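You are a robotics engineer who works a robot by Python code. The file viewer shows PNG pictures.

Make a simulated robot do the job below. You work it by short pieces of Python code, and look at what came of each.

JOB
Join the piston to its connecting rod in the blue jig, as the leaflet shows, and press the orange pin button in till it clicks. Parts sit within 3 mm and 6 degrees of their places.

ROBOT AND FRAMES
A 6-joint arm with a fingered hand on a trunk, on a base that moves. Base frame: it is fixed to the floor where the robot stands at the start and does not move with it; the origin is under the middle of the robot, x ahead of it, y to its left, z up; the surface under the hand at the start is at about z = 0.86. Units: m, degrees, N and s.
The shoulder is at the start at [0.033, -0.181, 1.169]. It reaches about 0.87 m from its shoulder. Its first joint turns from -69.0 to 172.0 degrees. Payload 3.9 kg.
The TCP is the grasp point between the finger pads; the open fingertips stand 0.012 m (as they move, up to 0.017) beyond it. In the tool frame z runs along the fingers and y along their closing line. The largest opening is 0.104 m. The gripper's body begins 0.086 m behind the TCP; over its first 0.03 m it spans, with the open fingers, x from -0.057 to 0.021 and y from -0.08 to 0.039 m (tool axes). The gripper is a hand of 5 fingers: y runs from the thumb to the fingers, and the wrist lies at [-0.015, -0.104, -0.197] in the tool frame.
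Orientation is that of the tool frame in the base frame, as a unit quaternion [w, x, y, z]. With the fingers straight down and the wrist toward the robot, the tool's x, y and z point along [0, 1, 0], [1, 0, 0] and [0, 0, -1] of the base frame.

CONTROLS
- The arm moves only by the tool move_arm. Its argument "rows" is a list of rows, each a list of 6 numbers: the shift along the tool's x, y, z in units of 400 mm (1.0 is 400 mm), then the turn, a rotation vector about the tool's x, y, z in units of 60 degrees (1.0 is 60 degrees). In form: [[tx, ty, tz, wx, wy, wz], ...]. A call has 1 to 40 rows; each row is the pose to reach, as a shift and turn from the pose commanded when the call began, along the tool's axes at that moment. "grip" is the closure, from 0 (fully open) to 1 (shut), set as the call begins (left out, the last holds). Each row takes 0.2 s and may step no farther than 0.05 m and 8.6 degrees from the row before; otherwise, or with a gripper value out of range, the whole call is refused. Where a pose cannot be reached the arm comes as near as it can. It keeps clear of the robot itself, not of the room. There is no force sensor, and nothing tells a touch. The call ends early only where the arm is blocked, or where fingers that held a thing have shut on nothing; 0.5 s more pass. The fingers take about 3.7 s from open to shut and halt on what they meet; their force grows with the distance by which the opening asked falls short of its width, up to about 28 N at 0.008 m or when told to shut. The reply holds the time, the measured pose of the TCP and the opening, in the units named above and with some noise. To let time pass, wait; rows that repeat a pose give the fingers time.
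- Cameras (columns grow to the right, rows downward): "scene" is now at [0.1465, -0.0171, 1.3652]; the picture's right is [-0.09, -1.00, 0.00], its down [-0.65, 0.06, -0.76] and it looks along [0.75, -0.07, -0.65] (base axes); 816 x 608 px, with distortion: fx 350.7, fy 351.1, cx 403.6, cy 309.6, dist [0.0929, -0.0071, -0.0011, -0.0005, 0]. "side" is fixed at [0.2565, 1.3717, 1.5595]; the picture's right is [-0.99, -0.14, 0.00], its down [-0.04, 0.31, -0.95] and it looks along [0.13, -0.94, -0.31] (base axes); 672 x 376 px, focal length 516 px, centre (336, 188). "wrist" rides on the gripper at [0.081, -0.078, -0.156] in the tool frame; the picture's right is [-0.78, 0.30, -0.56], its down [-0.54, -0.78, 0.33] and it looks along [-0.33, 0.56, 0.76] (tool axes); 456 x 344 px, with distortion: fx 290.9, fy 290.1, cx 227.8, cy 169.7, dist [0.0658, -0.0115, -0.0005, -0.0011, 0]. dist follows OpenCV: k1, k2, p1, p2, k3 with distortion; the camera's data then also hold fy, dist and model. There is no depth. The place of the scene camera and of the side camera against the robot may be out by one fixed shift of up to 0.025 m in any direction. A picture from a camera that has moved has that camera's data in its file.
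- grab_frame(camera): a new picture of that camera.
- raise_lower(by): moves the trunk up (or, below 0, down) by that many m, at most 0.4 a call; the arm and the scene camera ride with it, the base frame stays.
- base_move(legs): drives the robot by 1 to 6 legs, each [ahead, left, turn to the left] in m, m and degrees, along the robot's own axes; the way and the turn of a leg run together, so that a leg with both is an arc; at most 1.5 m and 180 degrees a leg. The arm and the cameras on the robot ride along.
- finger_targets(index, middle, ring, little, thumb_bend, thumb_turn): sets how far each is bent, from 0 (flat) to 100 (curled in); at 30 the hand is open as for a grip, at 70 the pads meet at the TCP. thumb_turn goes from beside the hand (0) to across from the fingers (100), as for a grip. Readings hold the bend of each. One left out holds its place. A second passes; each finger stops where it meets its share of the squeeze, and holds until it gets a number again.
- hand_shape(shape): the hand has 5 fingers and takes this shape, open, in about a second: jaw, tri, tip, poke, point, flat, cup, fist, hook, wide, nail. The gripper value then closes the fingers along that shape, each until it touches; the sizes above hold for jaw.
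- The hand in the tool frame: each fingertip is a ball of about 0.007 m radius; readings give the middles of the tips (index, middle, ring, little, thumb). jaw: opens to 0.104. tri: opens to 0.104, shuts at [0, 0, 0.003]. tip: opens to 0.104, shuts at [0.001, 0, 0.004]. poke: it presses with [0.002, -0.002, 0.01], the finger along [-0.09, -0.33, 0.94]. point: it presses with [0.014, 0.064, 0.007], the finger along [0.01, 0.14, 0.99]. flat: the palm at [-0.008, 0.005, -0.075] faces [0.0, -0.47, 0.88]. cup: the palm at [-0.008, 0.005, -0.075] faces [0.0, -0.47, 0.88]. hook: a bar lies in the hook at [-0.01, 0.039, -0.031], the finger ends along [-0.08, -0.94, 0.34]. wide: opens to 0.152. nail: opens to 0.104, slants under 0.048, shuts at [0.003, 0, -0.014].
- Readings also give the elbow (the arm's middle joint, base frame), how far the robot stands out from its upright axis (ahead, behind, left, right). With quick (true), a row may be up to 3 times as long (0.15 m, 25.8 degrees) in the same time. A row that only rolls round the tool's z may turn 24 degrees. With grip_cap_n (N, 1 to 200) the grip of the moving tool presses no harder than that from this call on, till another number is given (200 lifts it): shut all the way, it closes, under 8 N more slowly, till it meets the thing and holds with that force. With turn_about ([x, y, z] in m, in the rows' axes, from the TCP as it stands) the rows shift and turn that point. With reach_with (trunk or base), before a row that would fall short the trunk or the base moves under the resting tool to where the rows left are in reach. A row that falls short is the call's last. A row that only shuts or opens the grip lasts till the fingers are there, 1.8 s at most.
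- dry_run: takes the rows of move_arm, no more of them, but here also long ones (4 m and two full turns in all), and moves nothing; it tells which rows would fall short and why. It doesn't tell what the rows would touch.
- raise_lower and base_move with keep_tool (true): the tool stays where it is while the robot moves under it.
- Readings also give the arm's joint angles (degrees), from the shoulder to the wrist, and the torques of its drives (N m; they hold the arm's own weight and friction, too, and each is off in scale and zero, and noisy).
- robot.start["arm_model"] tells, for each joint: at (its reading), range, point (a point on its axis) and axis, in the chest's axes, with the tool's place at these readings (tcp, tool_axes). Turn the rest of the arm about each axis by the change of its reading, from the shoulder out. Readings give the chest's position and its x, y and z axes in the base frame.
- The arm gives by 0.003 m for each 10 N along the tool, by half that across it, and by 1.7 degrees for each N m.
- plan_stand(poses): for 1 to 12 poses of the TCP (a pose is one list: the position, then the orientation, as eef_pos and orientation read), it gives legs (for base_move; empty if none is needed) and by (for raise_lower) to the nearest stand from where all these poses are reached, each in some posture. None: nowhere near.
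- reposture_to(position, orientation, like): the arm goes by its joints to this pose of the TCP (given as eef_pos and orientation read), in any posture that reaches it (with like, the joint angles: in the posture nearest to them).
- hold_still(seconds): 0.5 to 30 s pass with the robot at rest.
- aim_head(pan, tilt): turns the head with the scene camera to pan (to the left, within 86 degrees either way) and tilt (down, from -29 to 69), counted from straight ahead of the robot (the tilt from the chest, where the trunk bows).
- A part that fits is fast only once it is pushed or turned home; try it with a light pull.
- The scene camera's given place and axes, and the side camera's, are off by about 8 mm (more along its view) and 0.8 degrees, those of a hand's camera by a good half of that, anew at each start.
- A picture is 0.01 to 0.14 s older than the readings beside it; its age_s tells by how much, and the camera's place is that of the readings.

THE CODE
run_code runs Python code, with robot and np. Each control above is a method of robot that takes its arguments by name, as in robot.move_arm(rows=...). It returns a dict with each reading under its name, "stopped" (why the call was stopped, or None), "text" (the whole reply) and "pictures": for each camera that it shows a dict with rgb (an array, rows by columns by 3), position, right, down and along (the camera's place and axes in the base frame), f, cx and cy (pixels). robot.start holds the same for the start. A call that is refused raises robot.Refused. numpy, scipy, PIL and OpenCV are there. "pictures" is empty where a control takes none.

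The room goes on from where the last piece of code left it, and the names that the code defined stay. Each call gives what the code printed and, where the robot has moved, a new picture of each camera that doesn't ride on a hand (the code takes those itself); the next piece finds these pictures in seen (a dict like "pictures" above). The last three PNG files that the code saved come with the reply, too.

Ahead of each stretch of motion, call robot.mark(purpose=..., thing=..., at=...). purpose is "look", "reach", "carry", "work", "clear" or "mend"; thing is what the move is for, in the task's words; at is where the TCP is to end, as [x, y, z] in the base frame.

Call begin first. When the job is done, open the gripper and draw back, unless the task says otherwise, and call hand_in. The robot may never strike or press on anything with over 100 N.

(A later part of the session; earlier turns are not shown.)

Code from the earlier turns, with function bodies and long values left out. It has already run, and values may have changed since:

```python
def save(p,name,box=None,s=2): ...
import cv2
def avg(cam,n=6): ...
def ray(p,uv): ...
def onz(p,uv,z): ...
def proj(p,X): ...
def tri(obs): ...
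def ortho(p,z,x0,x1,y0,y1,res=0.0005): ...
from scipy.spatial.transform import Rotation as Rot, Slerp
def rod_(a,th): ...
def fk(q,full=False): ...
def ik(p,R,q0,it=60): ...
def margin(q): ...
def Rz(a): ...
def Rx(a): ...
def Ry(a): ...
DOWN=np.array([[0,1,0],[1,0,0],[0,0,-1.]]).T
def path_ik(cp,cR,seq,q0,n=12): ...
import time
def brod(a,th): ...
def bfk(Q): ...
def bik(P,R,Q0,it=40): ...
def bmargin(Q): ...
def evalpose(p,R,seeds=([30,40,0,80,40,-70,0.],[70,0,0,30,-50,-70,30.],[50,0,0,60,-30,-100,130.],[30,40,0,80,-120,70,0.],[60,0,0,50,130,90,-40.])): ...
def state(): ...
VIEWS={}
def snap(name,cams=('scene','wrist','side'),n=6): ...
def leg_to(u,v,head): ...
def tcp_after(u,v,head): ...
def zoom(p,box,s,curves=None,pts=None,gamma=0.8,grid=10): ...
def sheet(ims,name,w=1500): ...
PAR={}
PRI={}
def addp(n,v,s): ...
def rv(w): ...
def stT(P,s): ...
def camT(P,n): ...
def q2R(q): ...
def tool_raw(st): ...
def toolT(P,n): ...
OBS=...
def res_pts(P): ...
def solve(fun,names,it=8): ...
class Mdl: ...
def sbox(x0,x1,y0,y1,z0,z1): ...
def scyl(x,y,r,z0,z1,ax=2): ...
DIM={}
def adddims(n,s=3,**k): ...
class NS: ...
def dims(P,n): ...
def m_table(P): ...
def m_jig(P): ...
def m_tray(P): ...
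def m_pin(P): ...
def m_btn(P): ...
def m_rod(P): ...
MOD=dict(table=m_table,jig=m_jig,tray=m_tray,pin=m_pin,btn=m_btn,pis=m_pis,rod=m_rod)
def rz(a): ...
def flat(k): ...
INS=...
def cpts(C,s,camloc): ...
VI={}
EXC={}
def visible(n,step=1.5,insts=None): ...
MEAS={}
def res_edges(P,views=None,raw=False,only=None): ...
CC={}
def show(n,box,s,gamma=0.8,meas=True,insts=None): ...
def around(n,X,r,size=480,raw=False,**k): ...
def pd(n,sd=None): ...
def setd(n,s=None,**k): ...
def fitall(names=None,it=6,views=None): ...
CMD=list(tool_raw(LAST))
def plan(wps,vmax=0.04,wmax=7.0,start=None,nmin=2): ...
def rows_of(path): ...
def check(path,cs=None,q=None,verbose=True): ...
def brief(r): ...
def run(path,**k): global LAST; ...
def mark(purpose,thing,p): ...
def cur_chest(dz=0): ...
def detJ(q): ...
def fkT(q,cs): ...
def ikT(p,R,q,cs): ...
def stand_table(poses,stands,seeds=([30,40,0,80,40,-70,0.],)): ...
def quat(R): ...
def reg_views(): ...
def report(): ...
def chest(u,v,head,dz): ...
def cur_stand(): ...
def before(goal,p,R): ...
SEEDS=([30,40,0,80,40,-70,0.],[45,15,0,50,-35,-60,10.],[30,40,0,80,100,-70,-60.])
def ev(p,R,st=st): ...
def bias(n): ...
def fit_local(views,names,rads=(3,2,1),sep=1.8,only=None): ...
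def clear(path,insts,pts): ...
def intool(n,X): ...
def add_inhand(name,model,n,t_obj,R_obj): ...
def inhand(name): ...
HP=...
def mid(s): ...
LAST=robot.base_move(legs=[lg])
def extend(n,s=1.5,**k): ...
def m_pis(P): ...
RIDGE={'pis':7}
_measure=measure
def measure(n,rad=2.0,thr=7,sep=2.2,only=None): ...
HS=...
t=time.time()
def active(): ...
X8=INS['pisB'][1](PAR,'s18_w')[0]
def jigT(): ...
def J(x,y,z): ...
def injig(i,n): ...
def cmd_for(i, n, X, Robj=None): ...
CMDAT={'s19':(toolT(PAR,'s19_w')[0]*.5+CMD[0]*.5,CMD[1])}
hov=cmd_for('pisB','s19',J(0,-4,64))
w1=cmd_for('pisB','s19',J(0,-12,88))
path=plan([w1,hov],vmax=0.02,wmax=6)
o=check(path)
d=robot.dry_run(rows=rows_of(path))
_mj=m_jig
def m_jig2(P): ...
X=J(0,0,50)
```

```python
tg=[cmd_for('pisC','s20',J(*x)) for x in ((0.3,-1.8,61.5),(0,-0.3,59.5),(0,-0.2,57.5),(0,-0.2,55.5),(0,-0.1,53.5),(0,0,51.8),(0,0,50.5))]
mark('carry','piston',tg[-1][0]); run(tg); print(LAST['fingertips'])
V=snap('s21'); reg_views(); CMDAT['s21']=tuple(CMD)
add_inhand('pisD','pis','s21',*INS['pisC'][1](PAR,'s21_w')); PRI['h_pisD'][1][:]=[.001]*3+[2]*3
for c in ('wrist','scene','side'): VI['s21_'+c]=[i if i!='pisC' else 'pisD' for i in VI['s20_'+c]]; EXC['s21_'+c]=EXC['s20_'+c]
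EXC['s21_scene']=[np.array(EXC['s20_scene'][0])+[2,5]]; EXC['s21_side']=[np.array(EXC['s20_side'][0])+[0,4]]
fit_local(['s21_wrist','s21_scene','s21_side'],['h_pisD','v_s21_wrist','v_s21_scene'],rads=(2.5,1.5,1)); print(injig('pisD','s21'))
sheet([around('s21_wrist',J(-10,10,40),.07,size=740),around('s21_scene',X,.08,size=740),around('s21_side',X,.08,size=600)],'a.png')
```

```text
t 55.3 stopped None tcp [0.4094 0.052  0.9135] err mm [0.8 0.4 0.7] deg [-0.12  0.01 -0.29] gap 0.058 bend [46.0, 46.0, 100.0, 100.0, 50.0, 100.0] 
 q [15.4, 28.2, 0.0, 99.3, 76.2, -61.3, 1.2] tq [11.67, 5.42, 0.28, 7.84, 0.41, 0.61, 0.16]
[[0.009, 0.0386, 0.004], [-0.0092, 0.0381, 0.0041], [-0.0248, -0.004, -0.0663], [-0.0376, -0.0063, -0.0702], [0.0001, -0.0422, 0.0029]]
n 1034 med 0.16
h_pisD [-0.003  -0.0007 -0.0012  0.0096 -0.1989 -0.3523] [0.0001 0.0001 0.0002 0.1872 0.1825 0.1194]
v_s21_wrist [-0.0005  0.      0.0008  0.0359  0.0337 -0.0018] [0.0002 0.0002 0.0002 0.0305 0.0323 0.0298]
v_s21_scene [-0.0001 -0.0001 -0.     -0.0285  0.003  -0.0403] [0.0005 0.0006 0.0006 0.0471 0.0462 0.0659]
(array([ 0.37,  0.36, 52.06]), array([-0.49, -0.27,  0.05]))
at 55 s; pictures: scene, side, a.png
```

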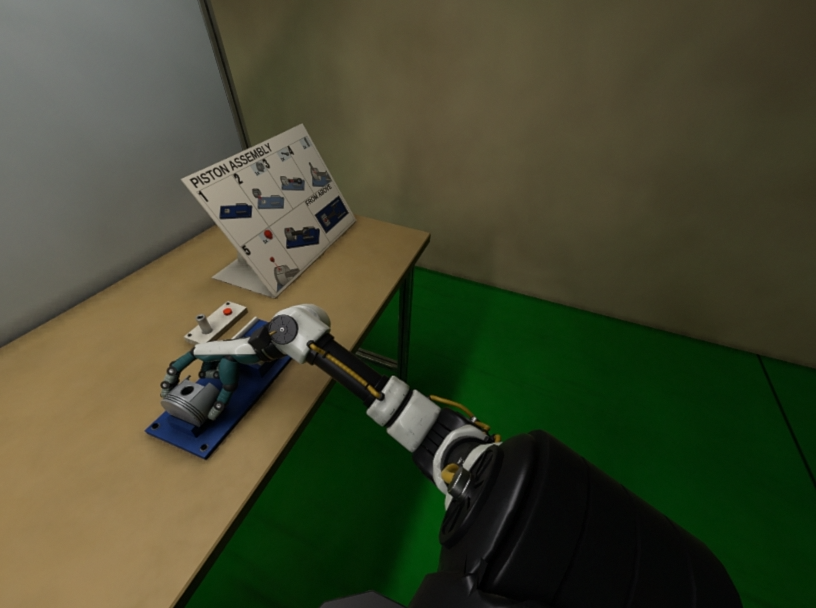

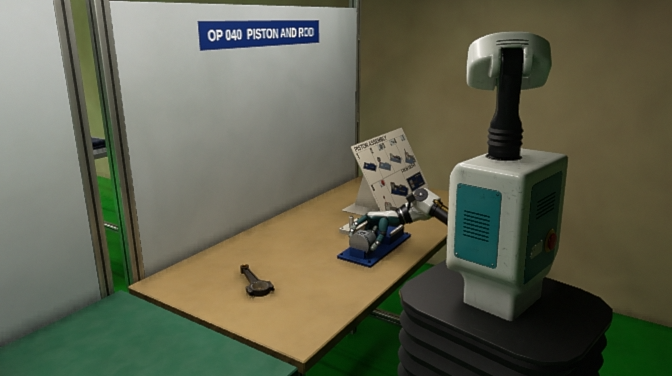

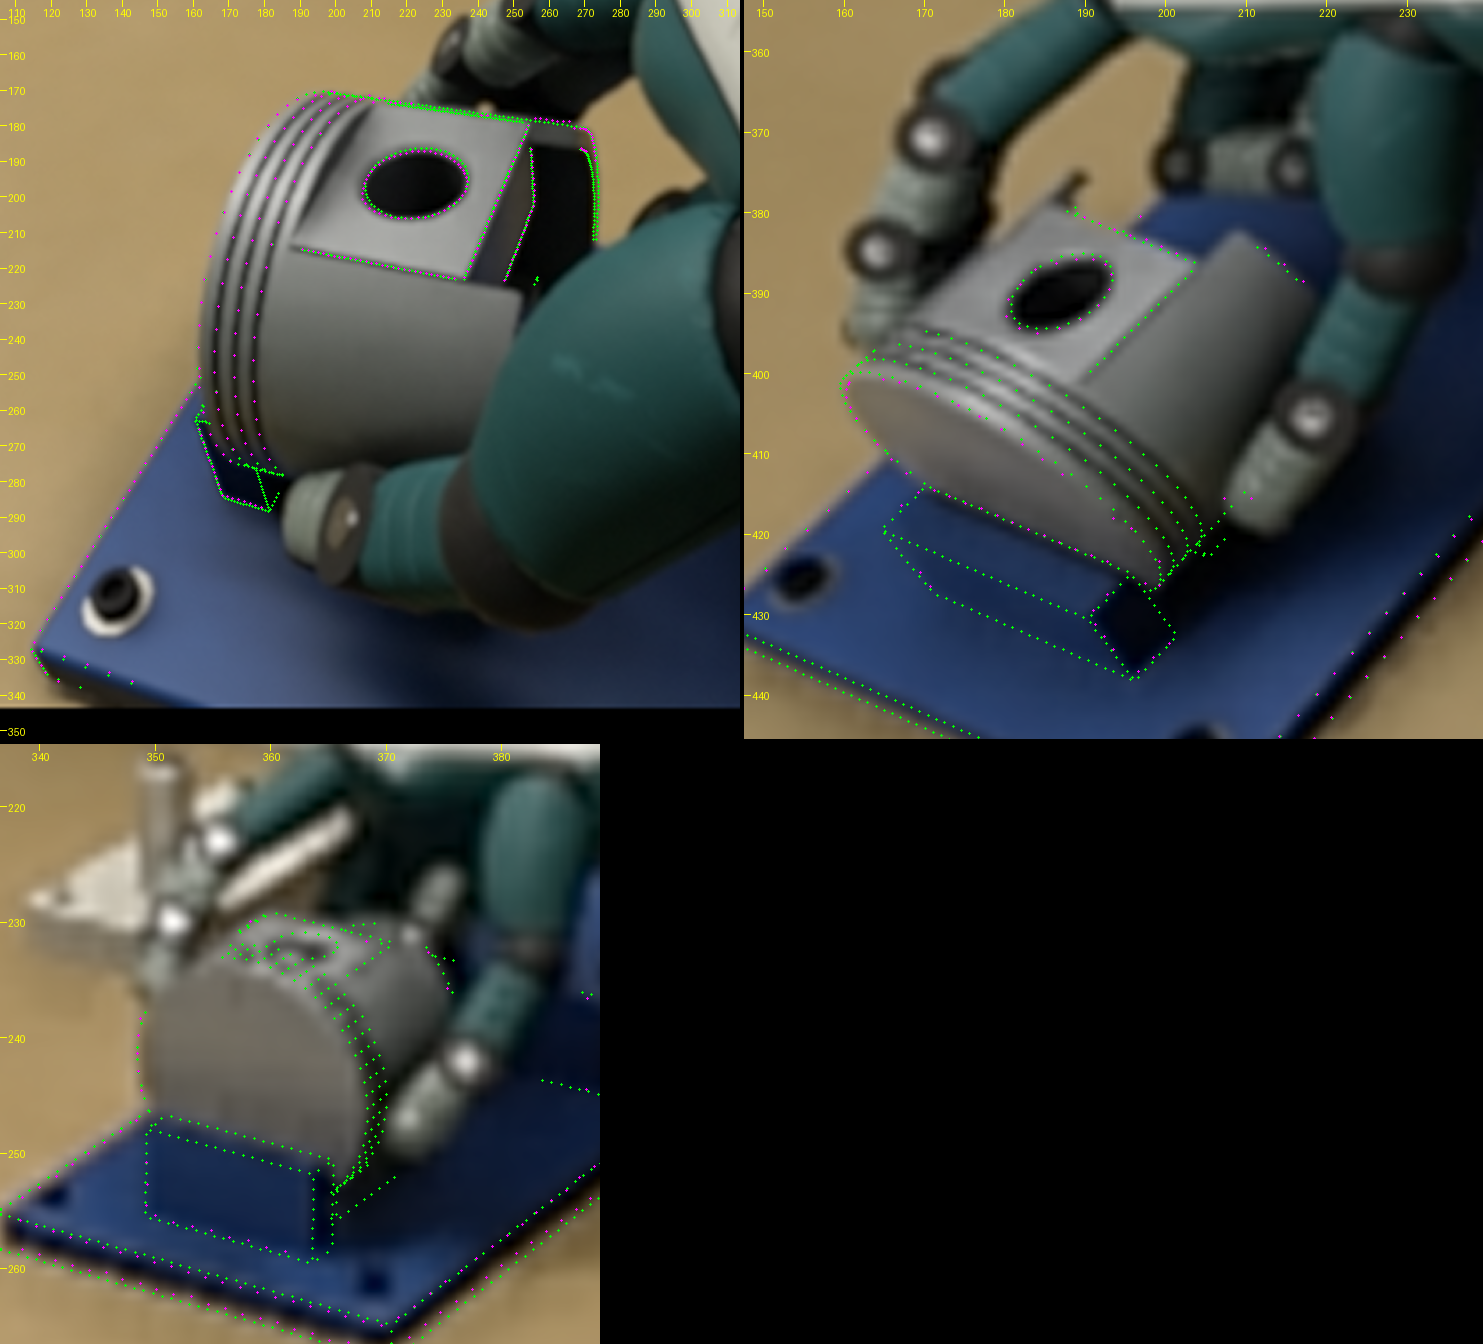

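```python
pz=CMD[0]+[-0.0002,-0.0004,-0.0015]
mark('carry','piston',pz); run([(pz,CMD[1])])
mark('clear','piston',pz); run([(pz,CMD[1])],grip=0.15)
V=snap('s22'); reg_views(); CMDAT['s22']=tuple(CMD)
def add_injig(name,model,x,s):
    addp('p_'+name,x,s)
    def f(P,n,key='p_'+name):
        t,R=INS['jig'][1](P,n); h=P[key]; return t+R@h[:3]/1e3,R@rv(h[3:])
    INS[name]=(model,f)
add_injig('pisJ','pis',[0,0,50.8,0,0,0],[2,2,2,2,2,3])
for c in ('wrist','scene','side'): VI['s22_'+c]=[i if i!='pisC' else 'pisJ' for i in VI['s20_'+c]]; EXC['s22_'+c]=EXC['s21_'+c]
fit_local(['s22_wrist','s22_scene','s22_side'],['p_pisJ','v_s22_wrist','v_s22_scene'],rads=(2.5,1.5,1))
sheet([around('s22_wrist',J(-10,10,40),.07,size=740),around('s22_scene',X,.08,size=740,raw=True)],'a.png')
tr,Rr=INS['rod0'][1](PAR,0); pr=tr+Rr@[0,-0.088,0.003]; print(pr)
def best(poses,stands,top=10,seeds=SEEDS):
    o=stand_table(poses,stands,seeds)
    sc=np.min([np.minimum(np.minimum(a[0],-a[1]*2000),(a[2]-0.93)*500) for a in o],0)
    for i in np.argsort(-sc)[:top]: print('  ',stands[i],round(sc[i]),[(int(a[0][i]),int(a[1][i]*1e3),int(a[2][i]*100)) for a in o],o[0][3][i].round(0))
SA=[(u,v,h,dz) for u in (-0.005,-0.08,-0.16) for v in (-0.2,-0.1,0,0.1,0.2,0.3,0.38) for h in (-50,-35,-20,-5,10,25,40) for dz in (0.07,0.15)]
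for nm,yaw in (('opt1',0),('opt2',180)):
    print(nm,'pick'); best([(pr,Rz(-119+yaw)@DOWN),(pr+[0,0,.05],Rz(-119+yaw)@DOWN)],SA,seeds=SEEDS+([50,0,0,60,-30,-100,130.],))
    print(nm,'place'); best([(J(0,-130,54),Rz(yaw)@DOWN),(J(0,-88,54),Rz(yaw)@DOWN),(J(0,-130,90),Rz(yaw)@DOWN)],SA)
```

```text
t 55.9 stopped None tcp [0.4092 0.0515 0.9131] err mm [0.8 0.3 1.8] deg [-0.17 -0.08 -0.33] gap 0.058 bend [46.0, 46.0, 100.0, 100.0, 50.0, 99.0] 
 q [15.3, 28.4, 0.0, 99.3, 76.6, -61.1, 1.0] tq [10.23, 6.73, -0.32, 7.55, 0.34, 0.29, 0.13]
t 57.3 stopped None tcp [0.4093 0.0516 0.9108] err mm [ 0.9  0.4 -0.5] deg [-0.12  0.01 -0.29] gap 0.0883 bend [36.0, 36.0, 96.0, 97.0, 37.0, 98.0] 
 q [15.2, 28.2, 0.0, 99.1, 76.4, -61.2, 0.9] tq [11.86, 6.94, 0.42, 7.56, 0.11, 0.59, 0.13]
n 1024 med 0.16
p_pisJ [-0.09    0.1745 51.8347  0.1331 -0.2526 -0.0094] [0.2109 0.1565 0.2306 0.1832 0.1517 0.1667]
v_s22_wrist [-0.0005 -0.0002  0.0007 -0.0317  0.0494 -0.0353] [0.0002 0.0002 0.0002 0.031  0.0324 0.0303]
v_s22_scene [-0.0001 -0.     -0.     -0.0362 -0.002  -0.0307] [0.0005 0.0006 0.0006 0.0472 0.0463 0.0665]
[0.574  0.3759 0.8723]
opt1 pick
   (-0.08, 0.38, 25, 0.15) -6 [(6, -12, 114), (-6, -22, 113)] [  50.   22.    0.   24.   -5. -108.  148.]
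   (-0.005, 0.38, 40, 0.07) -9 [(-9, -8, 110), (0, -3, 118)] [  -4.   65.    0.  101.   75. -124. -164.]
   (-0.005, 0.38, 10, 0.15) -11 [(-2, -29, 110), (-11, -31, 110)] [  44.    3.    0.   41.  -17. -117.  147.]
   (-0.08, 0.3, 40, 0.15) -12 [(0, -15, 112), (-11, -18, 112)] [  40.   32.    0.   35.    9. -115.  156.]
   (-0.005, 0.38, -5, 0.07) -12 [(-4, -25, 108), (-12, -28, 108)] [  58.  -11.    0.   33.  -28. -120.  143.]
   (-0.08, 0.2, 40, 0.07) -13 [(2, 0, 114), (-13, -14, 111)] [  68.   25.    0.   11.   -4. -113.  157.]
   (-0.08, 0.38, 40, 0.15) -14 [(-5, -18, 110), (-13, -15, 111)] [  21.   42.    0.   57.   26. -121.  159.]
   (-0.005, 0.38, 40, 0.15) -14 [(-11, -16, 109), (-13, -11, 113)] [   2.   46.    0.   86.   47. -126.  181.]
   (-0.08, 0.3, 25, 0.07) -14 [(-4, -16, 109), (-13, -20, 109)] [  60.   17.    0.   28.   -9. -120.  150.]
   (-0.005, 0.3, 25, 0.15) -17 [(-8, -27, 109), (-17, -27, 109)] [  40.   12.    0.   48.   -4. -123.  157.]
opt1 place
   (-0.16, 0.38, -20, 0.15) 48 [(52, -25, 109), (50, -26, 107), (48, -24, 109)] [ 22.  38.   0.  74.  38. -62.  -6.]
   (-0.16, 0.3, -20, 0.15) 43 [(47, -28, 105), (44, -29, 104), (42, -27, 106)] [ 19.  29.   0.  85.  27. -67.   2.]
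   (-0.005, 0.38, -35, 0.15) 40 [(45, -23, 105), (40, -23, 103), (41, -21, 106)] [  9.  33.   0.  99.  37. -69.  -5.]
   (-0.16, 0.38, -20, 0.07) 39 [(43, -22, 103), (40, -23, 101), (39, -20, 104)] [ 24.  45.   0.  86.  43. -72.   2.]
   (-0.08, 0.38, -35, 0.15) 39 [(44, -31, 105), (41, -32, 104), (39, -31, 106)] [ 25.  23.   0.  81.  30. -71. -14.]
   (-0.16, 0.38, -35, 0.15) 35 [(38, -29, 110), (34, -33, 108), (39, -32, 111)] [ 43.  16.   0.  54.  25. -63. -22.]
   (-0.16, 0.38, -35, 0.07) 33 [(37, -34, 103), (35, -36, 101), (33, -34, 104)] [ 45.  18.   0.  69.  25. -77. -16.]
   (-0.16, 0.1, -5, 0.15) 33 [(38, -24, 101), (34, -26, 100), (32, -21, 102)] [  7.  21.   0. 104.   7. -76.  24.]
   (-0.005, 0.3, -35, 0.15) 32 [(36, -23, 101), (33, -23, 100), (32, -21, 102)] [  7.  20.   0. 108.  24. -76.  -3.]
   (-0.16, 0.2, -20, 0.15) 31 [(37, -31, 102), (31, -32, 102), (35, -30, 103)] [ 19.  15.   0.  91.  12. -73.   5.]
opt2 pick
   (-0.08, 0.1, 40, 0.15) 50 [(55, -26, 106), (49, -26, 108)] [ 20.  32.   0.  73.  34. -59.  -6.]
   (-0.005, 0.1, 40, 0.15) 45 [(51, -26, 104), (45, -23, 105)] [  9.  29.   0.  91.  26. -63.   4.]
   (-0.16, 0.3, 25, 0.15) 45 [(54, -22, 110), (48, -24, 111)] [ 29.  37.   0.  57.  52. -61. -35.]
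   (-0.08, 0, 40, 0.15) 44 [(43, -22, 110), (45, -28, 110)] [ 41.  21.   0.  47.  23. -53. -13.]
   (-0.08, 0.2, 25, 0.15) 44 [(47, -30, 105), (43, -30, 106)] [ 24.  24.   0.  75.  34. -64. -19.]
   (-0.16, 0.1, 40, 0.07) 43 [(49, -23, 104), (43, -24, 105)] [ 37.  39.   0.  62.  41. -65. -15.]
   (-0.08, 0.3, 25, 0.15) 41 [(55, -23, 107), (51, -20, 109)] [  9.  39.   0.  86.  49. -60. -16.]
   (-0.16, 0.3, 25, 0.07) 41 [(45, -23, 103), (40, -22, 105)] [ 27.  43.   0.  74.  54. -69. -24.]
   (-0.08, 0.38, 10, 0.15) 40 [(45, -30, 106), (39, -29, 106)] [ 22.  27.   0.  77.  46. -69. -34.]
   (-0.005, 0.38, 10, 0.15) 40 [(45, -25, 103), (39, -22, 104)] [  7.  28.   0.  97.  43. -70. -23.]
opt2 place
   (-0.005, -0.2, 40, 0.07) 6 [(22, -8, 113), (5, -14, 104), (20, -5, 119)] [ -4.  72.   0. 121. 108. -90. -84.]
   (-0.08, 0.3, 10, 0.15) 4 [(7, -10, 121), (4, -12, 119), (14, -2, 130)] [ -13.   73.    0.   79.   90. -107. -156.]
   (-0.16, -0.1, 40, 0.15) 4 [(12, -15, 118), (3, -18, 114), (16, -11, 123)] [  -4.   67.    0.   84.   99. -102. -119.]
   (-0.005, -0.2, 40, 0.15) 2 [(12, -15, 111), (1, -19, 106), (15, -12, 114)] [  -4.   51.    0.  113.   89. -103.  -90.]
   (-0.08, 0.38, 10, 0.15) 0 [(0, -9, 121), (8, -9, 122), (1, -3, 129)] [ -12.   72.    0.   63.   84. -108. -172.]
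   (-0.08, 0, 25, 0.15) -1 [(9, -14, 116), (0, -17, 111), (13, -10, 121)] [  -7.   62.    0.  102.   95. -106. -115.]
   (-0.16, 0.1, 25, 0.15) -1 [(4, -13, 118), (-1, -16, 115), (7, -10, 123)] [  -3.   66.    0.   79.   91. -111. -138.]
   (-0.08, -0.2, 40, 0.07) -2 [(10, -13, 110), (-1, -17, 105), (12, -10, 113)] [   5.   66.    0.  106.  105. -104.  -93.]
   (-0.08, -0.2, 40, 0.15) -2 [(5, -19, 111), (-1, -22, 108), (6, -17, 113)] [   5.   50.    0.   97.   88. -110. -100.]
   (-0.16, -0.2, 40, 0.15) -7 [(-3, -20, 111), (-6, -21, 111), (-5, -19, 113)] [  21.   46.    0.   74.   76. -119. -116.]
at 57 s; pictures: scene, side, a.png
```

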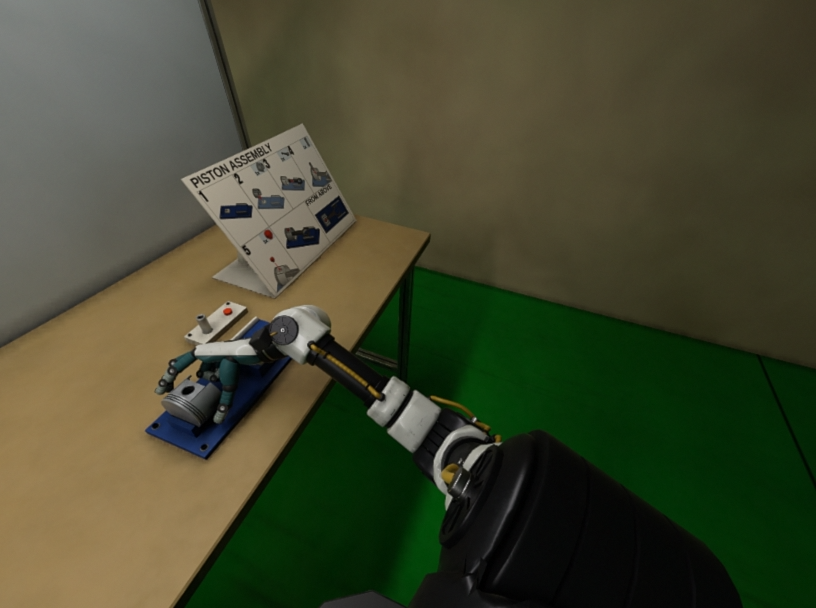

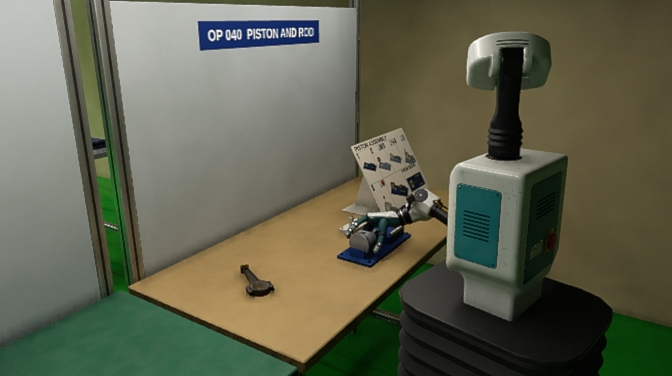

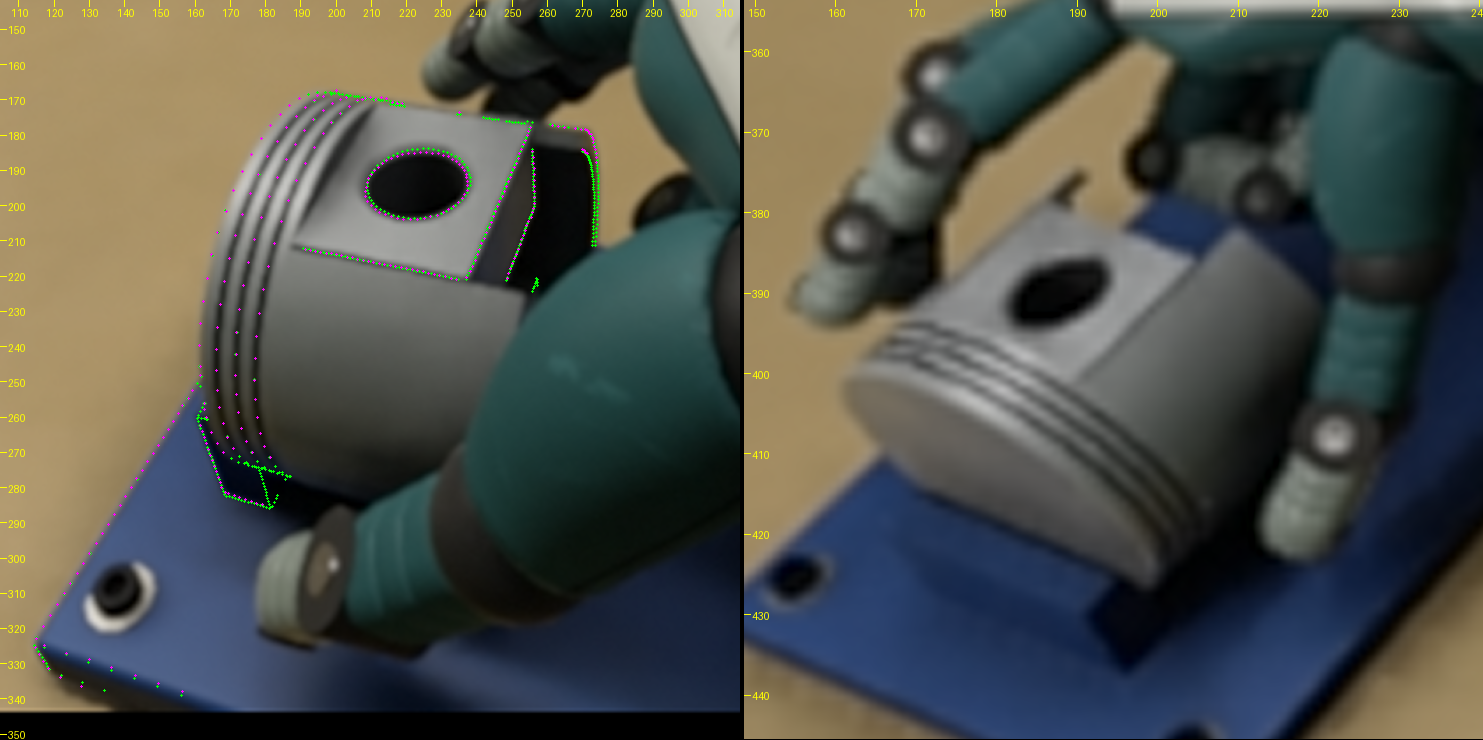

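```python
def score(poses,stands,seeds=([30,30,0,80,40,-70,0.],)):
    o=stand_table(poses,stands,seeds)
    return np.min([np.minimum(np.minimum(a[0],-a[1]*2000),(a[2]-0.93)*500) for a in o],0)
SA=[(u,v,h,dz) for u in (-0.005,-0.06,-0.12) for v in (0.2,0.28,0.36,0.42) for h in (-35,-28,-20,-12,-5) for dz in (0.12,0.17)]
s_pick=score([(pr,Rz(61)@DOWN),(pr+[0,0,.04],Rz(61)@DOWN)],SA)
s_place=score([(J(0,-130,54),DOWN),(J(0,-88,54),DOWN),(J(0,-130,80),DOWN)],SA)
for i in np.argsort(-np.minimum(s_pick,s_place))[:12]: print(SA[i],s_pick[i].round(),s_place[i].round())
out=[]
t=time.time()
for X_ in [(u,v) for u in (0.35,0.45,0.55,0.62) for v in (0.05,0.15,0.24,0.33) if not(u<0.54 and v<0.2)]:
    for psi in (110,125,140):
        p=np.array([*X_,0.875])
        a=score([(p,Rz(psi)@DOWN),(p+[0,0,.025],Rz(psi)@DOWN)],SA,([30,40,0,70,85,-100,-90.],)); b=score([(p,Rz(psi-180)@DOWN),(p+[0,0,.025],Rz(psi-180)@DOWN)],SA,([30,15,0,80,-10,-90,50.],))
        s=np.min([a,b,s_pick,s_place],0); i=s.argmax(); s2=np.min([a,b,s_pick],0); j=s2.argmax()
        out.append((s[i].round(),X_,psi,SA[i],a[i].round(),b[i].round(),s_pick[i].round(),s_place[i].round(),'|',s2[j].round(),SA[j]))
print(time.time()-t)
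for o in sorted(out,key=lambda o:-o[0])[:10]: print(*o)
print()
for o in sorted(out,key=lambda o:-o[9])[:6]: print(*o)
```

```text
(-0.06, 0.42, -20, 0.17) 19.0 21.0
(-0.06, 0.36, -20, 0.17) 13.0 24.0
(-0.06, 0.36, -20, 0.12) 12.0 12.0
(-0.06, 0.42, -28, 0.12) 10.0 40.0
(-0.005, 0.42, -28, 0.17) 9.0 28.0
(-0.005, 0.42, -28, 0.12) 8.0 17.0
(-0.06, 0.42, -20, 0.12) 18.0 6.0
(-0.06, 0.2, -12, 0.12) 5.0 14.0
(-0.06, 0.28, -12, 0.17) 13.0 5.0
(-0.06, 0.28, -20, 0.12) 5.0 23.0
(-0.005, 0.42, -35, 0.17) 3.0 47.0
(-0.005, 0.36, -28, 0.17) 3.0 29.0
3.000011920928955
4.0 (0.45, 0.24) 110 (-0.06, 0.42, -20, 0.17) 4.0 9.0 19.0 21.0 | 14.0 (-0.005, 0.42, -5, 0.17)
2.0 (0.55, 0.05) 110 (-0.005, 0.2, -12, 0.17) 9.0 15.0 2.0 11.0 | 10.0 (-0.005, 0.28, -5, 0.17)
2.0 (0.55, 0.05) 125 (-0.005, 0.2, -12, 0.17) 4.0 16.0 2.0 11.0 | 3.0 (-0.005, 0.2, -5, 0.17)
2.0 (0.55, 0.15) 110 (-0.005, 0.2, -12, 0.17) 12.0 5.0 2.0 11.0 | 11.0 (-0.06, 0.2, -5, 0.12)
2.0 (0.55, 0.15) 125 (-0.005, 0.2, -12, 0.17) 8.0 4.0 2.0 11.0 | 5.0 (-0.005, 0.2, -5, 0.17)
-0.0 (0.45, 0.24) 125 (-0.06, 0.36, -20, 0.17) -0.0 1.0 13.0 24.0 | 5.0 (-0.005, 0.42, -5, 0.17)
-1.0 (0.35, 0.24) 110 (-0.06, 0.42, -20, 0.17) -1.0 2.0 19.0 21.0 | 14.0 (-0.06, 0.42, -5, 0.17)
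-1.0 (0.45, 0.33) 110 (-0.06, 0.42, -20, 0.17) 5.0 -1.0 19.0 21.0 | 9.0 (-0.06, 0.42, -5, 0.17)
-2.0 (0.45, 0.24) 140 (-0.06, 0.36, -20, 0.17) -2.0 2.0 13.0 24.0 | -2.0 (-0.06, 0.2, -5, 0.17)
-2.0 (0.45, 0.33) 125 (-0.06, 0.42, -20, 0.17) 1.0 -2.0 19.0 21.0 | 1.0 (-0.06, 0.36, -5, 0.17)

-1.0 (0.35, 0.24) 110 (-0.06, 0.42, -20, 0.17) -1.0 2.0 19.0 21.0 | 14.0 (-0.06, 0.42, -5, 0.17)
4.0 (0.45, 0.24) 110 (-0.06, 0.42, -20, 0.17) 4.0 9.0 19.0 21.0 | 14.0 (-0.005, 0.42, -5, 0.17)
-99.0 (0.62, 0.24) 110 (-0.005, 0.2, -35, 0.12) -99.0 -99.0 -99.0 11.0 | 14.0 (-0.005, 0.28, -5, 0.12)
-99.0 (0.62, 0.33) 110 (-0.005, 0.2, -35, 0.12) -99.0 -99.0 -99.0 11.0 | 13.0 (-0.005, 0.36, -5, 0.12)
-10.0 (0.35, 0.24) 125 (-0.06, 0.42, -20, 0.17) -10.0 2.0 19.0 21.0 | 12.0 (-0.005, 0.42, -5, 0.17)
-6.0 (0.55, 0.33) 110 (-0.005, 0.42, -28, 0.12) 11.0 -6.0 8.0 17.0 | 12.0 (-0.06, 0.36, -5, 0.12)
at 57 s; pictures: none, as the robot has not moved
```

```python
SA=[(u,v,h,0.17) for u in (-0.03,-0.06,-0.09,-0.12,-0.15) for v in (0.3,0.36,0.42,0.48) for h in (-26,-22,-18,-14,-10)]
s_pick=score([(pr,Rz(61)@DOWN),(pr+[0,0,.04],Rz(61)@DOWN)],SA)
s_place=score([(J(0,-130,54),DOWN),(J(0,-88,54),DOWN),(J(0,-130,80),DOWN)],SA)
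k=np.minimum(s_pick,s_place)>5; SA=[s for s,a in zip(SA,k) if a]; s_pick=s_pick[k]; s_place=s_place[k]; print(len(SA))
s_pin=np.max([score([(PAR['p_pin0'],Rz(y)@DOWN),(PAR['p_pin0']+[0,0,.04],Rz(y)@DOWN),(PAR['p_btn0'],Rz(y)@DOWN),(J(0,0,90),Rz(y)@DOWN),(J(0,0,140),Rz(y)@DOWN)],SA) for y in (-30,-10,10,30)],0)
out=[]
for X_ in [(u,v) for u in (0.36,0.40,0.44,0.48,0.52) for v in (0.19,0.24,0.29,0.34)]:
    for psi in (90,100,110,120):
        p=np.array([*X_,0.873])
        a=score([(p,Rz(psi)@DOWN),(p+[0,0,.02],Rz(psi-3)@DOWN)],SA,([30,40,0,70,85,-100,-90.],)); b=score([(p,Rz(psi-180)@DOWN),(p+[0,0,.02],Rz(psi-177)@DOWN)],SA,([30,15,0,80,-10,-90,50.],))
        s=np.min([a,b,s_pick,s_place],0); i=s.argmax()
        out.append((s[i].round(1),X_,psi,SA[i],a[i].round(),b[i].round(),s_pick[i].round(),s_place[i].round(),s_pin[i].round()))
for o in sorted(out,key=lambda o:-o[0])[:14]: print(*o)
```

```text
15
17.3 (0.48, 0.19) 90 (-0.06, 0.48, -22, 0.17) 17.0 21.0 23.0 29.0 -99.0
16.0 (0.36, 0.19) 90 (-0.06, 0.48, -22, 0.17) 17.0 16.0 23.0 29.0 -99.0
16.0 (0.4, 0.19) 90 (-0.03, 0.48, -22, 0.17) 16.0 16.0 23.0 17.0 -99.0
15.5 (0.52, 0.24) 90 (-0.03, 0.48, -22, 0.17) 18.0 15.0 23.0 17.0 -99.0
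15.2 (0.48, 0.24) 90 (-0.06, 0.48, -22, 0.17) 17.0 15.0 23.0 29.0 -99.0
14.8 (0.44, 0.19) 90 (-0.06, 0.48, -18, 0.17) 17.0 17.0 27.0 15.0 -99.0
14.8 (0.44, 0.24) 90 (-0.06, 0.48, -18, 0.17) 17.0 16.0 27.0 15.0 -99.0
14.8 (0.52, 0.29) 90 (-0.06, 0.48, -18, 0.17) 22.0 15.0 27.0 15.0 -99.0
14.7 (0.4, 0.24) 90 (-0.06, 0.48, -18, 0.17) 18.0 15.0 27.0 15.0 -99.0
14.5 (0.36, 0.19) 100 (-0.06, 0.48, -18, 0.17) 15.0 18.0 27.0 15.0 -99.0
14.4 (0.52, 0.19) 90 (-0.03, 0.42, -22, 0.17) 18.0 14.0 16.0 16.0 13.0
14.4 (0.52, 0.19) 100 (-0.03, 0.42, -22, 0.17) 15.0 14.0 16.0 16.0 13.0
13.9 (0.36, 0.24) 90 (-0.06, 0.48, -18, 0.17) 20.0 14.0 27.0 15.0 -99.0
13.4 (0.48, 0.24) 100 (-0.06, 0.48, -22, 0.17) 13.0 15.0 23.0 29.0 -99.0
at 57 s; pictures: none, as the robot has not moved
```

```python
mark('clear','piston',CMD[0]+[0,0,0.1])
LAST=robot.raise_lower(by=0.10); CMD[0]=CMD[0]+[0,0,0.1]; brief(LAST); print(LAST['chest position'],LAST['chest axes'],LAST['trunk travel left (down, up)']); print(chest(*cur_stand(),0.17))
```

```text
t 59.1 stopped None tcp [0.4085 0.0507 1.0089] err mm [ 0.1 -0.5 -2.4] deg [-0.04  0.    0.24] gap 0.0884 bend [36.0, 36.0, 95.0, 97.0, 37.0, 98.0] 
 q [15.3, 27.1, 0.0, 96.1, 76.6, -62.2, -0.9] tq [12.09, 7.42, 0.24, 7.55, 0.06, 0.54, 0.15]
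[0.0509, 0.3623, 1.3423] [[0.8133, -0.5819, -0.0015], [0.5819, 0.8133, 0.003], [-0.0005, -0.0033, 1.0]] [-0.446, 0.011]
(array([0.0476, 0.3601, 1.3412]), array([[ 0.8133,  0.5819, -0.0025],
       [-0.5819,  0.8133, -0.0035],
       [ 0.    ,  0.0044,  1.    ]]))
at 59 s; pictures: scene, side
```

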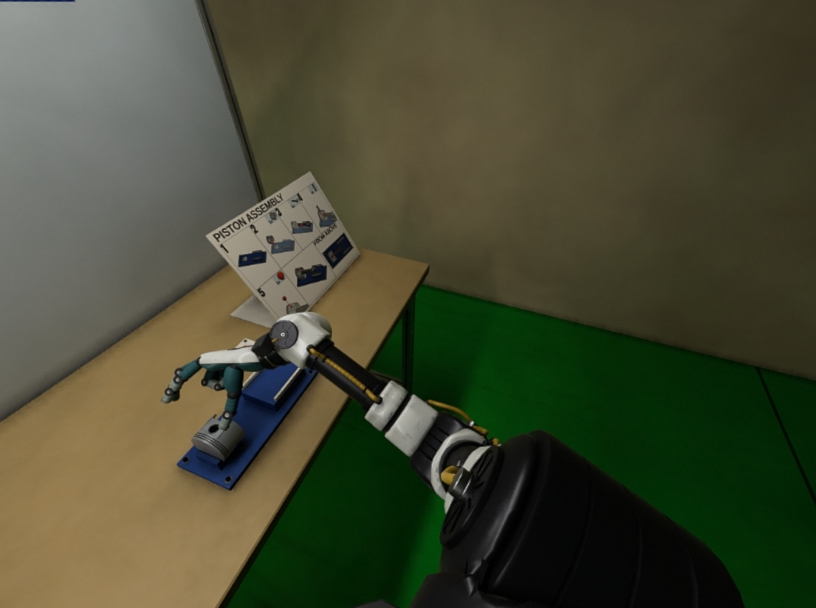

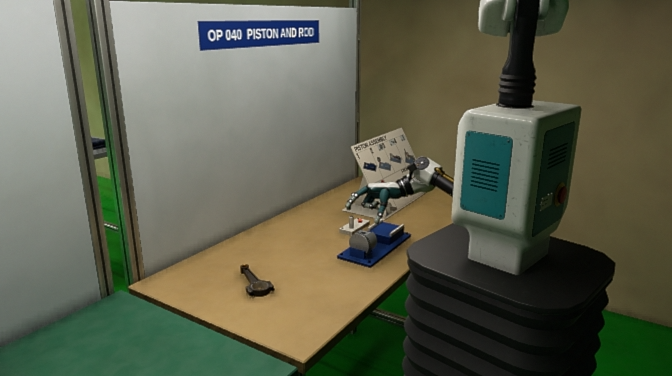

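```python
goal=(-0.03,0.42,-22,0.17); lg=leg_to(*goal[:3]); print(lg)
mark('reach','connecting rod',pr)
LAST=robot.base_move(legs=[lg]); STAND=3; CMD[:]=tool_raw(LAST); brief(LAST); print(cur_stand())
LAST=robot.aim_head(pan=-28,tilt=50); brief(LAST)
V=snap('s23',n=4); reg_views(); CMD[0]=(toolT(PAR,'s23_w')[0]+CMD[0]+tool_raw(LAST)[0])/3
Rr1=Rz(PAR['p_rod0'][2]+180)@DOWN
path=plan([(pr+[-0.005,-0.01,0.075],Rz(55)@Rx(5)@DOWN),(pr+[0,0,0.03],Rr1)]); o=check(path)
d=robot.dry_run(rows=rows_of(path)); print(d['text'])
if o[:,7].min()>4 and o[:,8].max()<1 and d['text'].startswith('every'):
    run(path,grip=0.55); print(LAST['fingertips'])
    V=snap('s24'); reg_views(); CMDAT['s24']=tuple(CMD)
    VI['s24_wrist']=['rod0','table']
    show('s24_wrist',(0,0,456,344),3).save('a.png')
```

```text
[0.04381740390724615, 0.0769144330060139, 13.5]
t 60.8 stopped None tcp [0.5172 0.2505 1.0098] err mm [0. 0. 0.] deg [0. 0. 0.] gap 0.0884 bend [36.0, 36.0, 95.0, 97.0, 37.0, 98.0] 
 q [15.5, 27.1, 0.0, 96.3, 76.5, -62.4, -0.7] tq [12.35, 7.78, 0.3, 7.34, 0.15, 0.7, -0.01]
(np.float64(-0.02384554277103441), np.float64(0.4211361776076175), np.float64(-22.04823953509683))
t 62.2 stopped None tcp [0.5154 0.2482 1.0113] err mm [-1.8 -2.4  1.5] deg [ 0.14 -0.01  0.17] gap 0.0884 bend [36.0, 36.0, 95.0, 97.0, 37.0, 98.0] 
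 q [15.5, 27.1, 0.0, 96.3, 76.5, -62.4, -0.6] tq [11.54, 6.88, -0.01, 7.69, 0.24, 0.6, 0.14]
12 rows; min margin 16.1 max err 0.01 elbow z min 106.7 max step 7.0 end [ 40.  -7.   0.  59.  25. -78. -55.]
every row is in reach
fingertips at the last pose, as now bent (base frame): [[0.714, 0.137, 0.899], [0.724, 0.124, 0.899], [0.687, 0.076, 0.958], [0.692, 0.065, 0.964], [0.636, 0.069, 0.899]]
t 65.0 stopped None tcp [0.574  0.3746 0.9003] err mm [ 0.  -1.3 -2. ] deg [ 0.11 -0.23  0.06] gap 0.0473 bend [52.0, 52.0, 95.0, 96.0, 51.0, 100.0] 
 q [39.2, -7.2, 0.0, 60.9, 24.5, -78.2, -55.2] tq [16.61, -2.82, 0.17, 7.59, -0.14, 0.38, 0.15]
[[0.0083, 0.0305, 0.0037], [-0.0093, 0.0311, 0.0052], [-0.0251, -0.0071, -0.0549], [-0.0364, -0.0083, -0.0619], [-0.0005, -0.0318, 0.0026]]
at 65 s; pictures: scene, side, a.png
```

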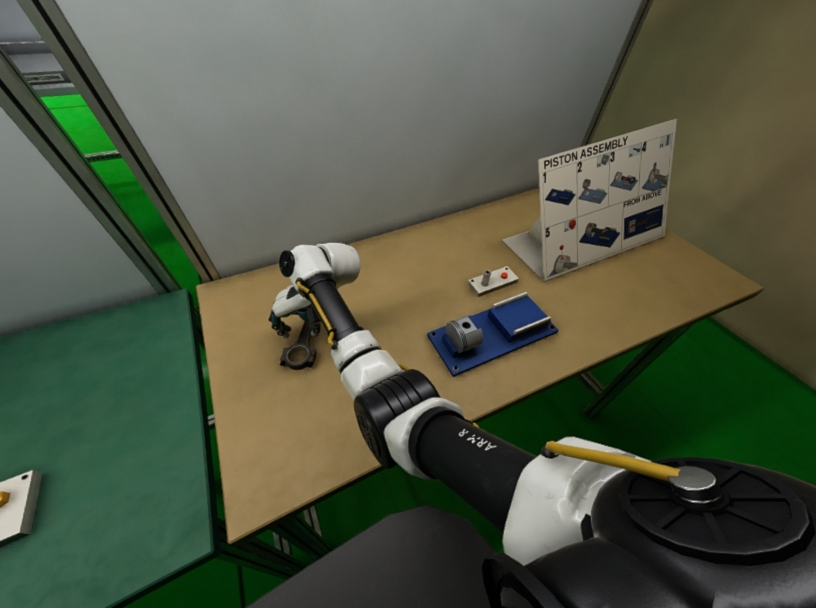

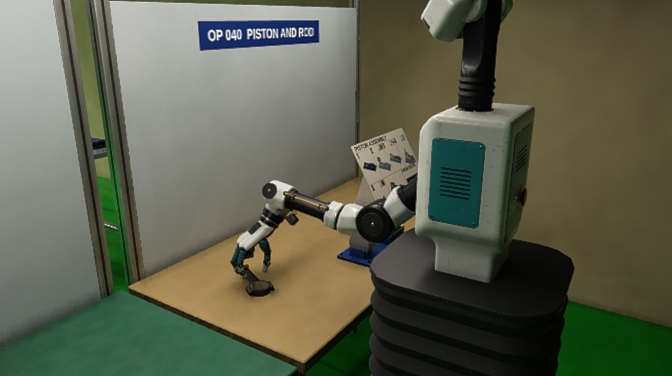

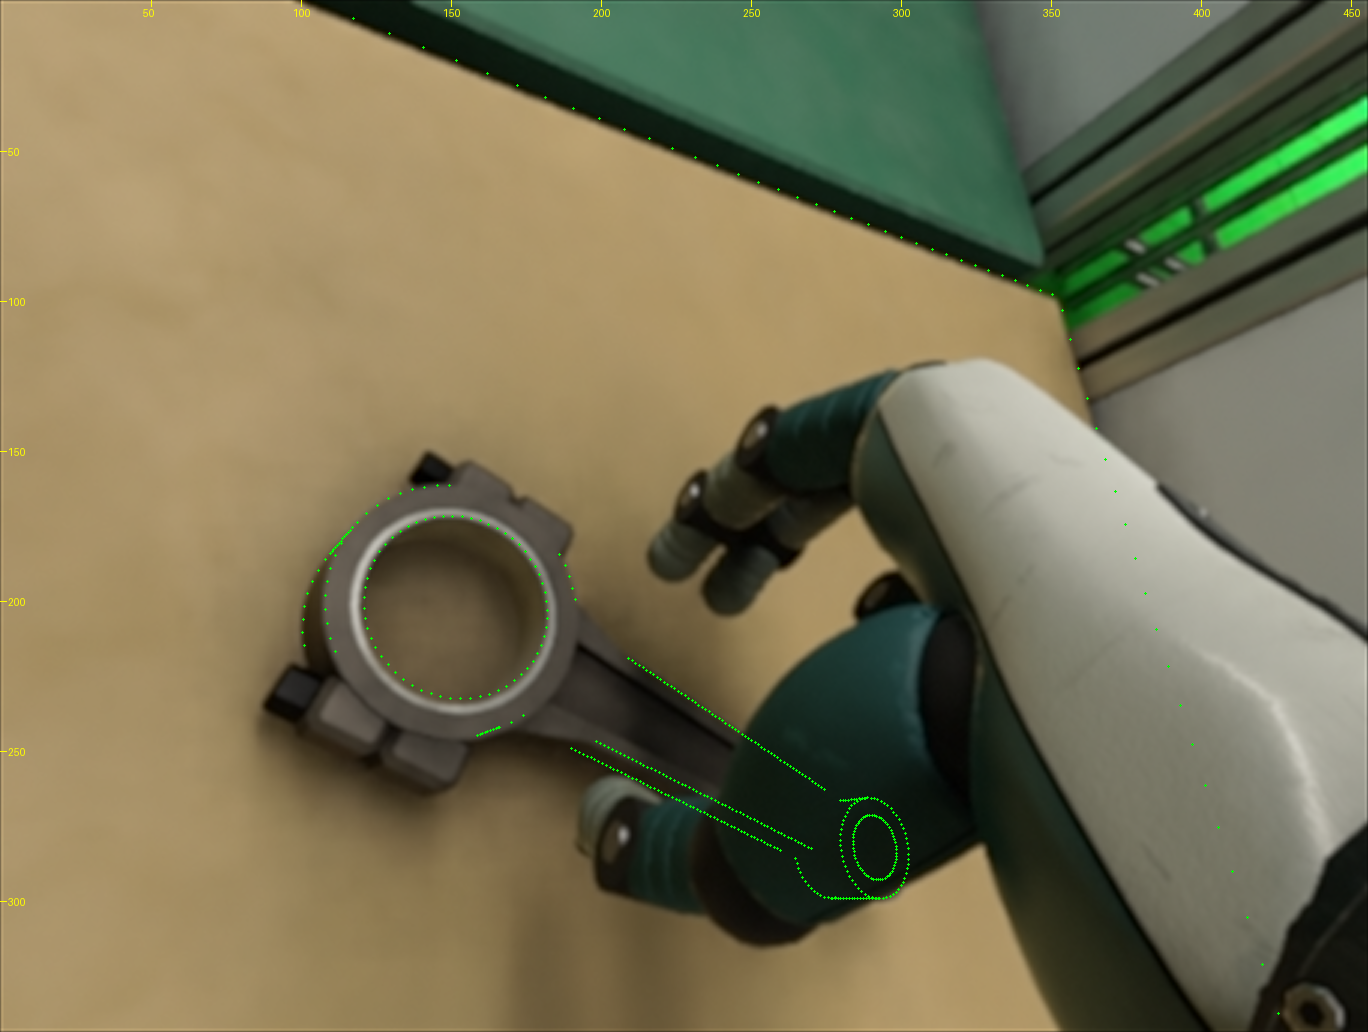

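```python
HR2=[(212,182),(228,155),(250,130),(300,112),(340,112),(456,190),(456,344),(200,310),(188,282),(190,258),(240,256),(258,222),(278,206),(250,208),(215,196)]
EXC['s24_wrist']=[HR2]
VI['s24_scene']=['table','jig','tray','pin0','btn0','pisJ']; EXC['s24_scene']=[[(262,315),(275,240),(365,238),(365,320),(470,405),(560,440),(816,470),(816,608),(240,608),(370,480),(330,380)],[(498,240),(535,215),(535,155),(680,115),(670,240),(545,284)]]
fit_local(['s24_wrist','s24_scene'],['v_s24_wrist','v_s24_scene','st3'],rads=(2.5,1.5,1)); b=bias('s24'); print(b*1e3)
tr,Rr=INS['rod0'][1](PAR,0); pr=tr+Rr@[0,-0.083,0.0042]-b
mark('reach','connecting rod',pr)
run(plan([(pr,Rr1)],vmax=0.015)); 
run([(pr,Rr1)]*2,grip=1.0); print(LAST['fingertips'])
V=snap('s25',cams=('wrist',),n=4)
mark('carry','connecting rod',[0.52,0.195,pr[2]])
run(plan([(pr+[0,-0.003,0.009],Rr1)],vmax=0.008)); print(LAST['fingertips'])
V=snap('s26',n=4); reg_views(); CMDAT['s26']=tuple(CMD)
sheet([zoom(VIEWS[n+'_wrist'],(100,130,280,310),4,gamma=.6) for n in ('s25','s26')]+[around('s26_side',pr,.1,size=600,raw=True)],'a.png')
```

```text
n 754 med 0.12
v_s24_wrist [-0.0003  0.0005  0.0001  0.2855  0.0759  0.1302] [0.0005 0.0006 0.0005 0.079  0.0759 0.0845]
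v_s24_scene [-0.0006 -0.0002 -0.0001  0.0046 -0.0141  0.0282] [0.0006 0.0005 0.0004 0.0352 0.0472 0.0529]
st3 [ 0.0004  0.0002 -0.024 ] [0.0005 0.0006 0.0556]
[ 0.7635 -0.1012 -0.2429]
t 66.2 stopped None tcp [0.5752 0.3721 0.8749] err mm [-2.4 -1.5  1.2] deg [ 0.33 -0.24  0.06] gap 0.0473 bend [52.0, 52.0, 95.0, 96.0, 51.0, 100.0] 
 q [40.3, -6.5, 0.0, 53.8, 25.9, -72.9, -58.0] tq [16.51, -1.57, 0.22, 8.18, -0.14, 0.23, 0.17]
t 68.5 stopped None tcp [0.5752 0.3722 0.8752] err mm [-2.4 -1.4  1.5] deg [ 0.33 -0.24  0.06] gap 0.0174 bend [63.0, 65.0, 100.0, 100.0, 62.0, 100.0] 
 q [40.5, -6.5, 0.0, 53.6, 26.0, -72.9, -58.1] tq [17.72, -2.0, 0.56, 8.17, 0.08, 0.56, 0.16]
[[0.0084, 0.0162, 0.0038], [-0.0099, 0.0147, 0.0033], [-0.024, -0.0072, -0.0627], [-0.0362, -0.0075, -0.068], [0.0, -0.0167, 0.0021]]
t 69.7 stopped None tcp [0.5772 0.3701 0.8836] err mm [-0.4 -0.5  0.9] deg [ 0.11 -0.23  0.01] gap 0.0175 bend [63.0, 65.0, 100.0, 100.0, 62.0, 100.0] 
 q [40.0, -6.3, 0.0, 56.4, 25.7, -74.8, -57.2] tq [18.47, -2.72, 0.31, 9.33, -0.05, 0.41, 0.26]
[[0.008, 0.0161, 0.0043], [-0.0099, 0.0147, 0.0033], [-0.0249, -0.004, -0.0658], [-0.0369, -0.0061, -0.071], [0.0, -0.0167, 0.0021]]
at 70 s; pictures: scene, side, a.png
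```

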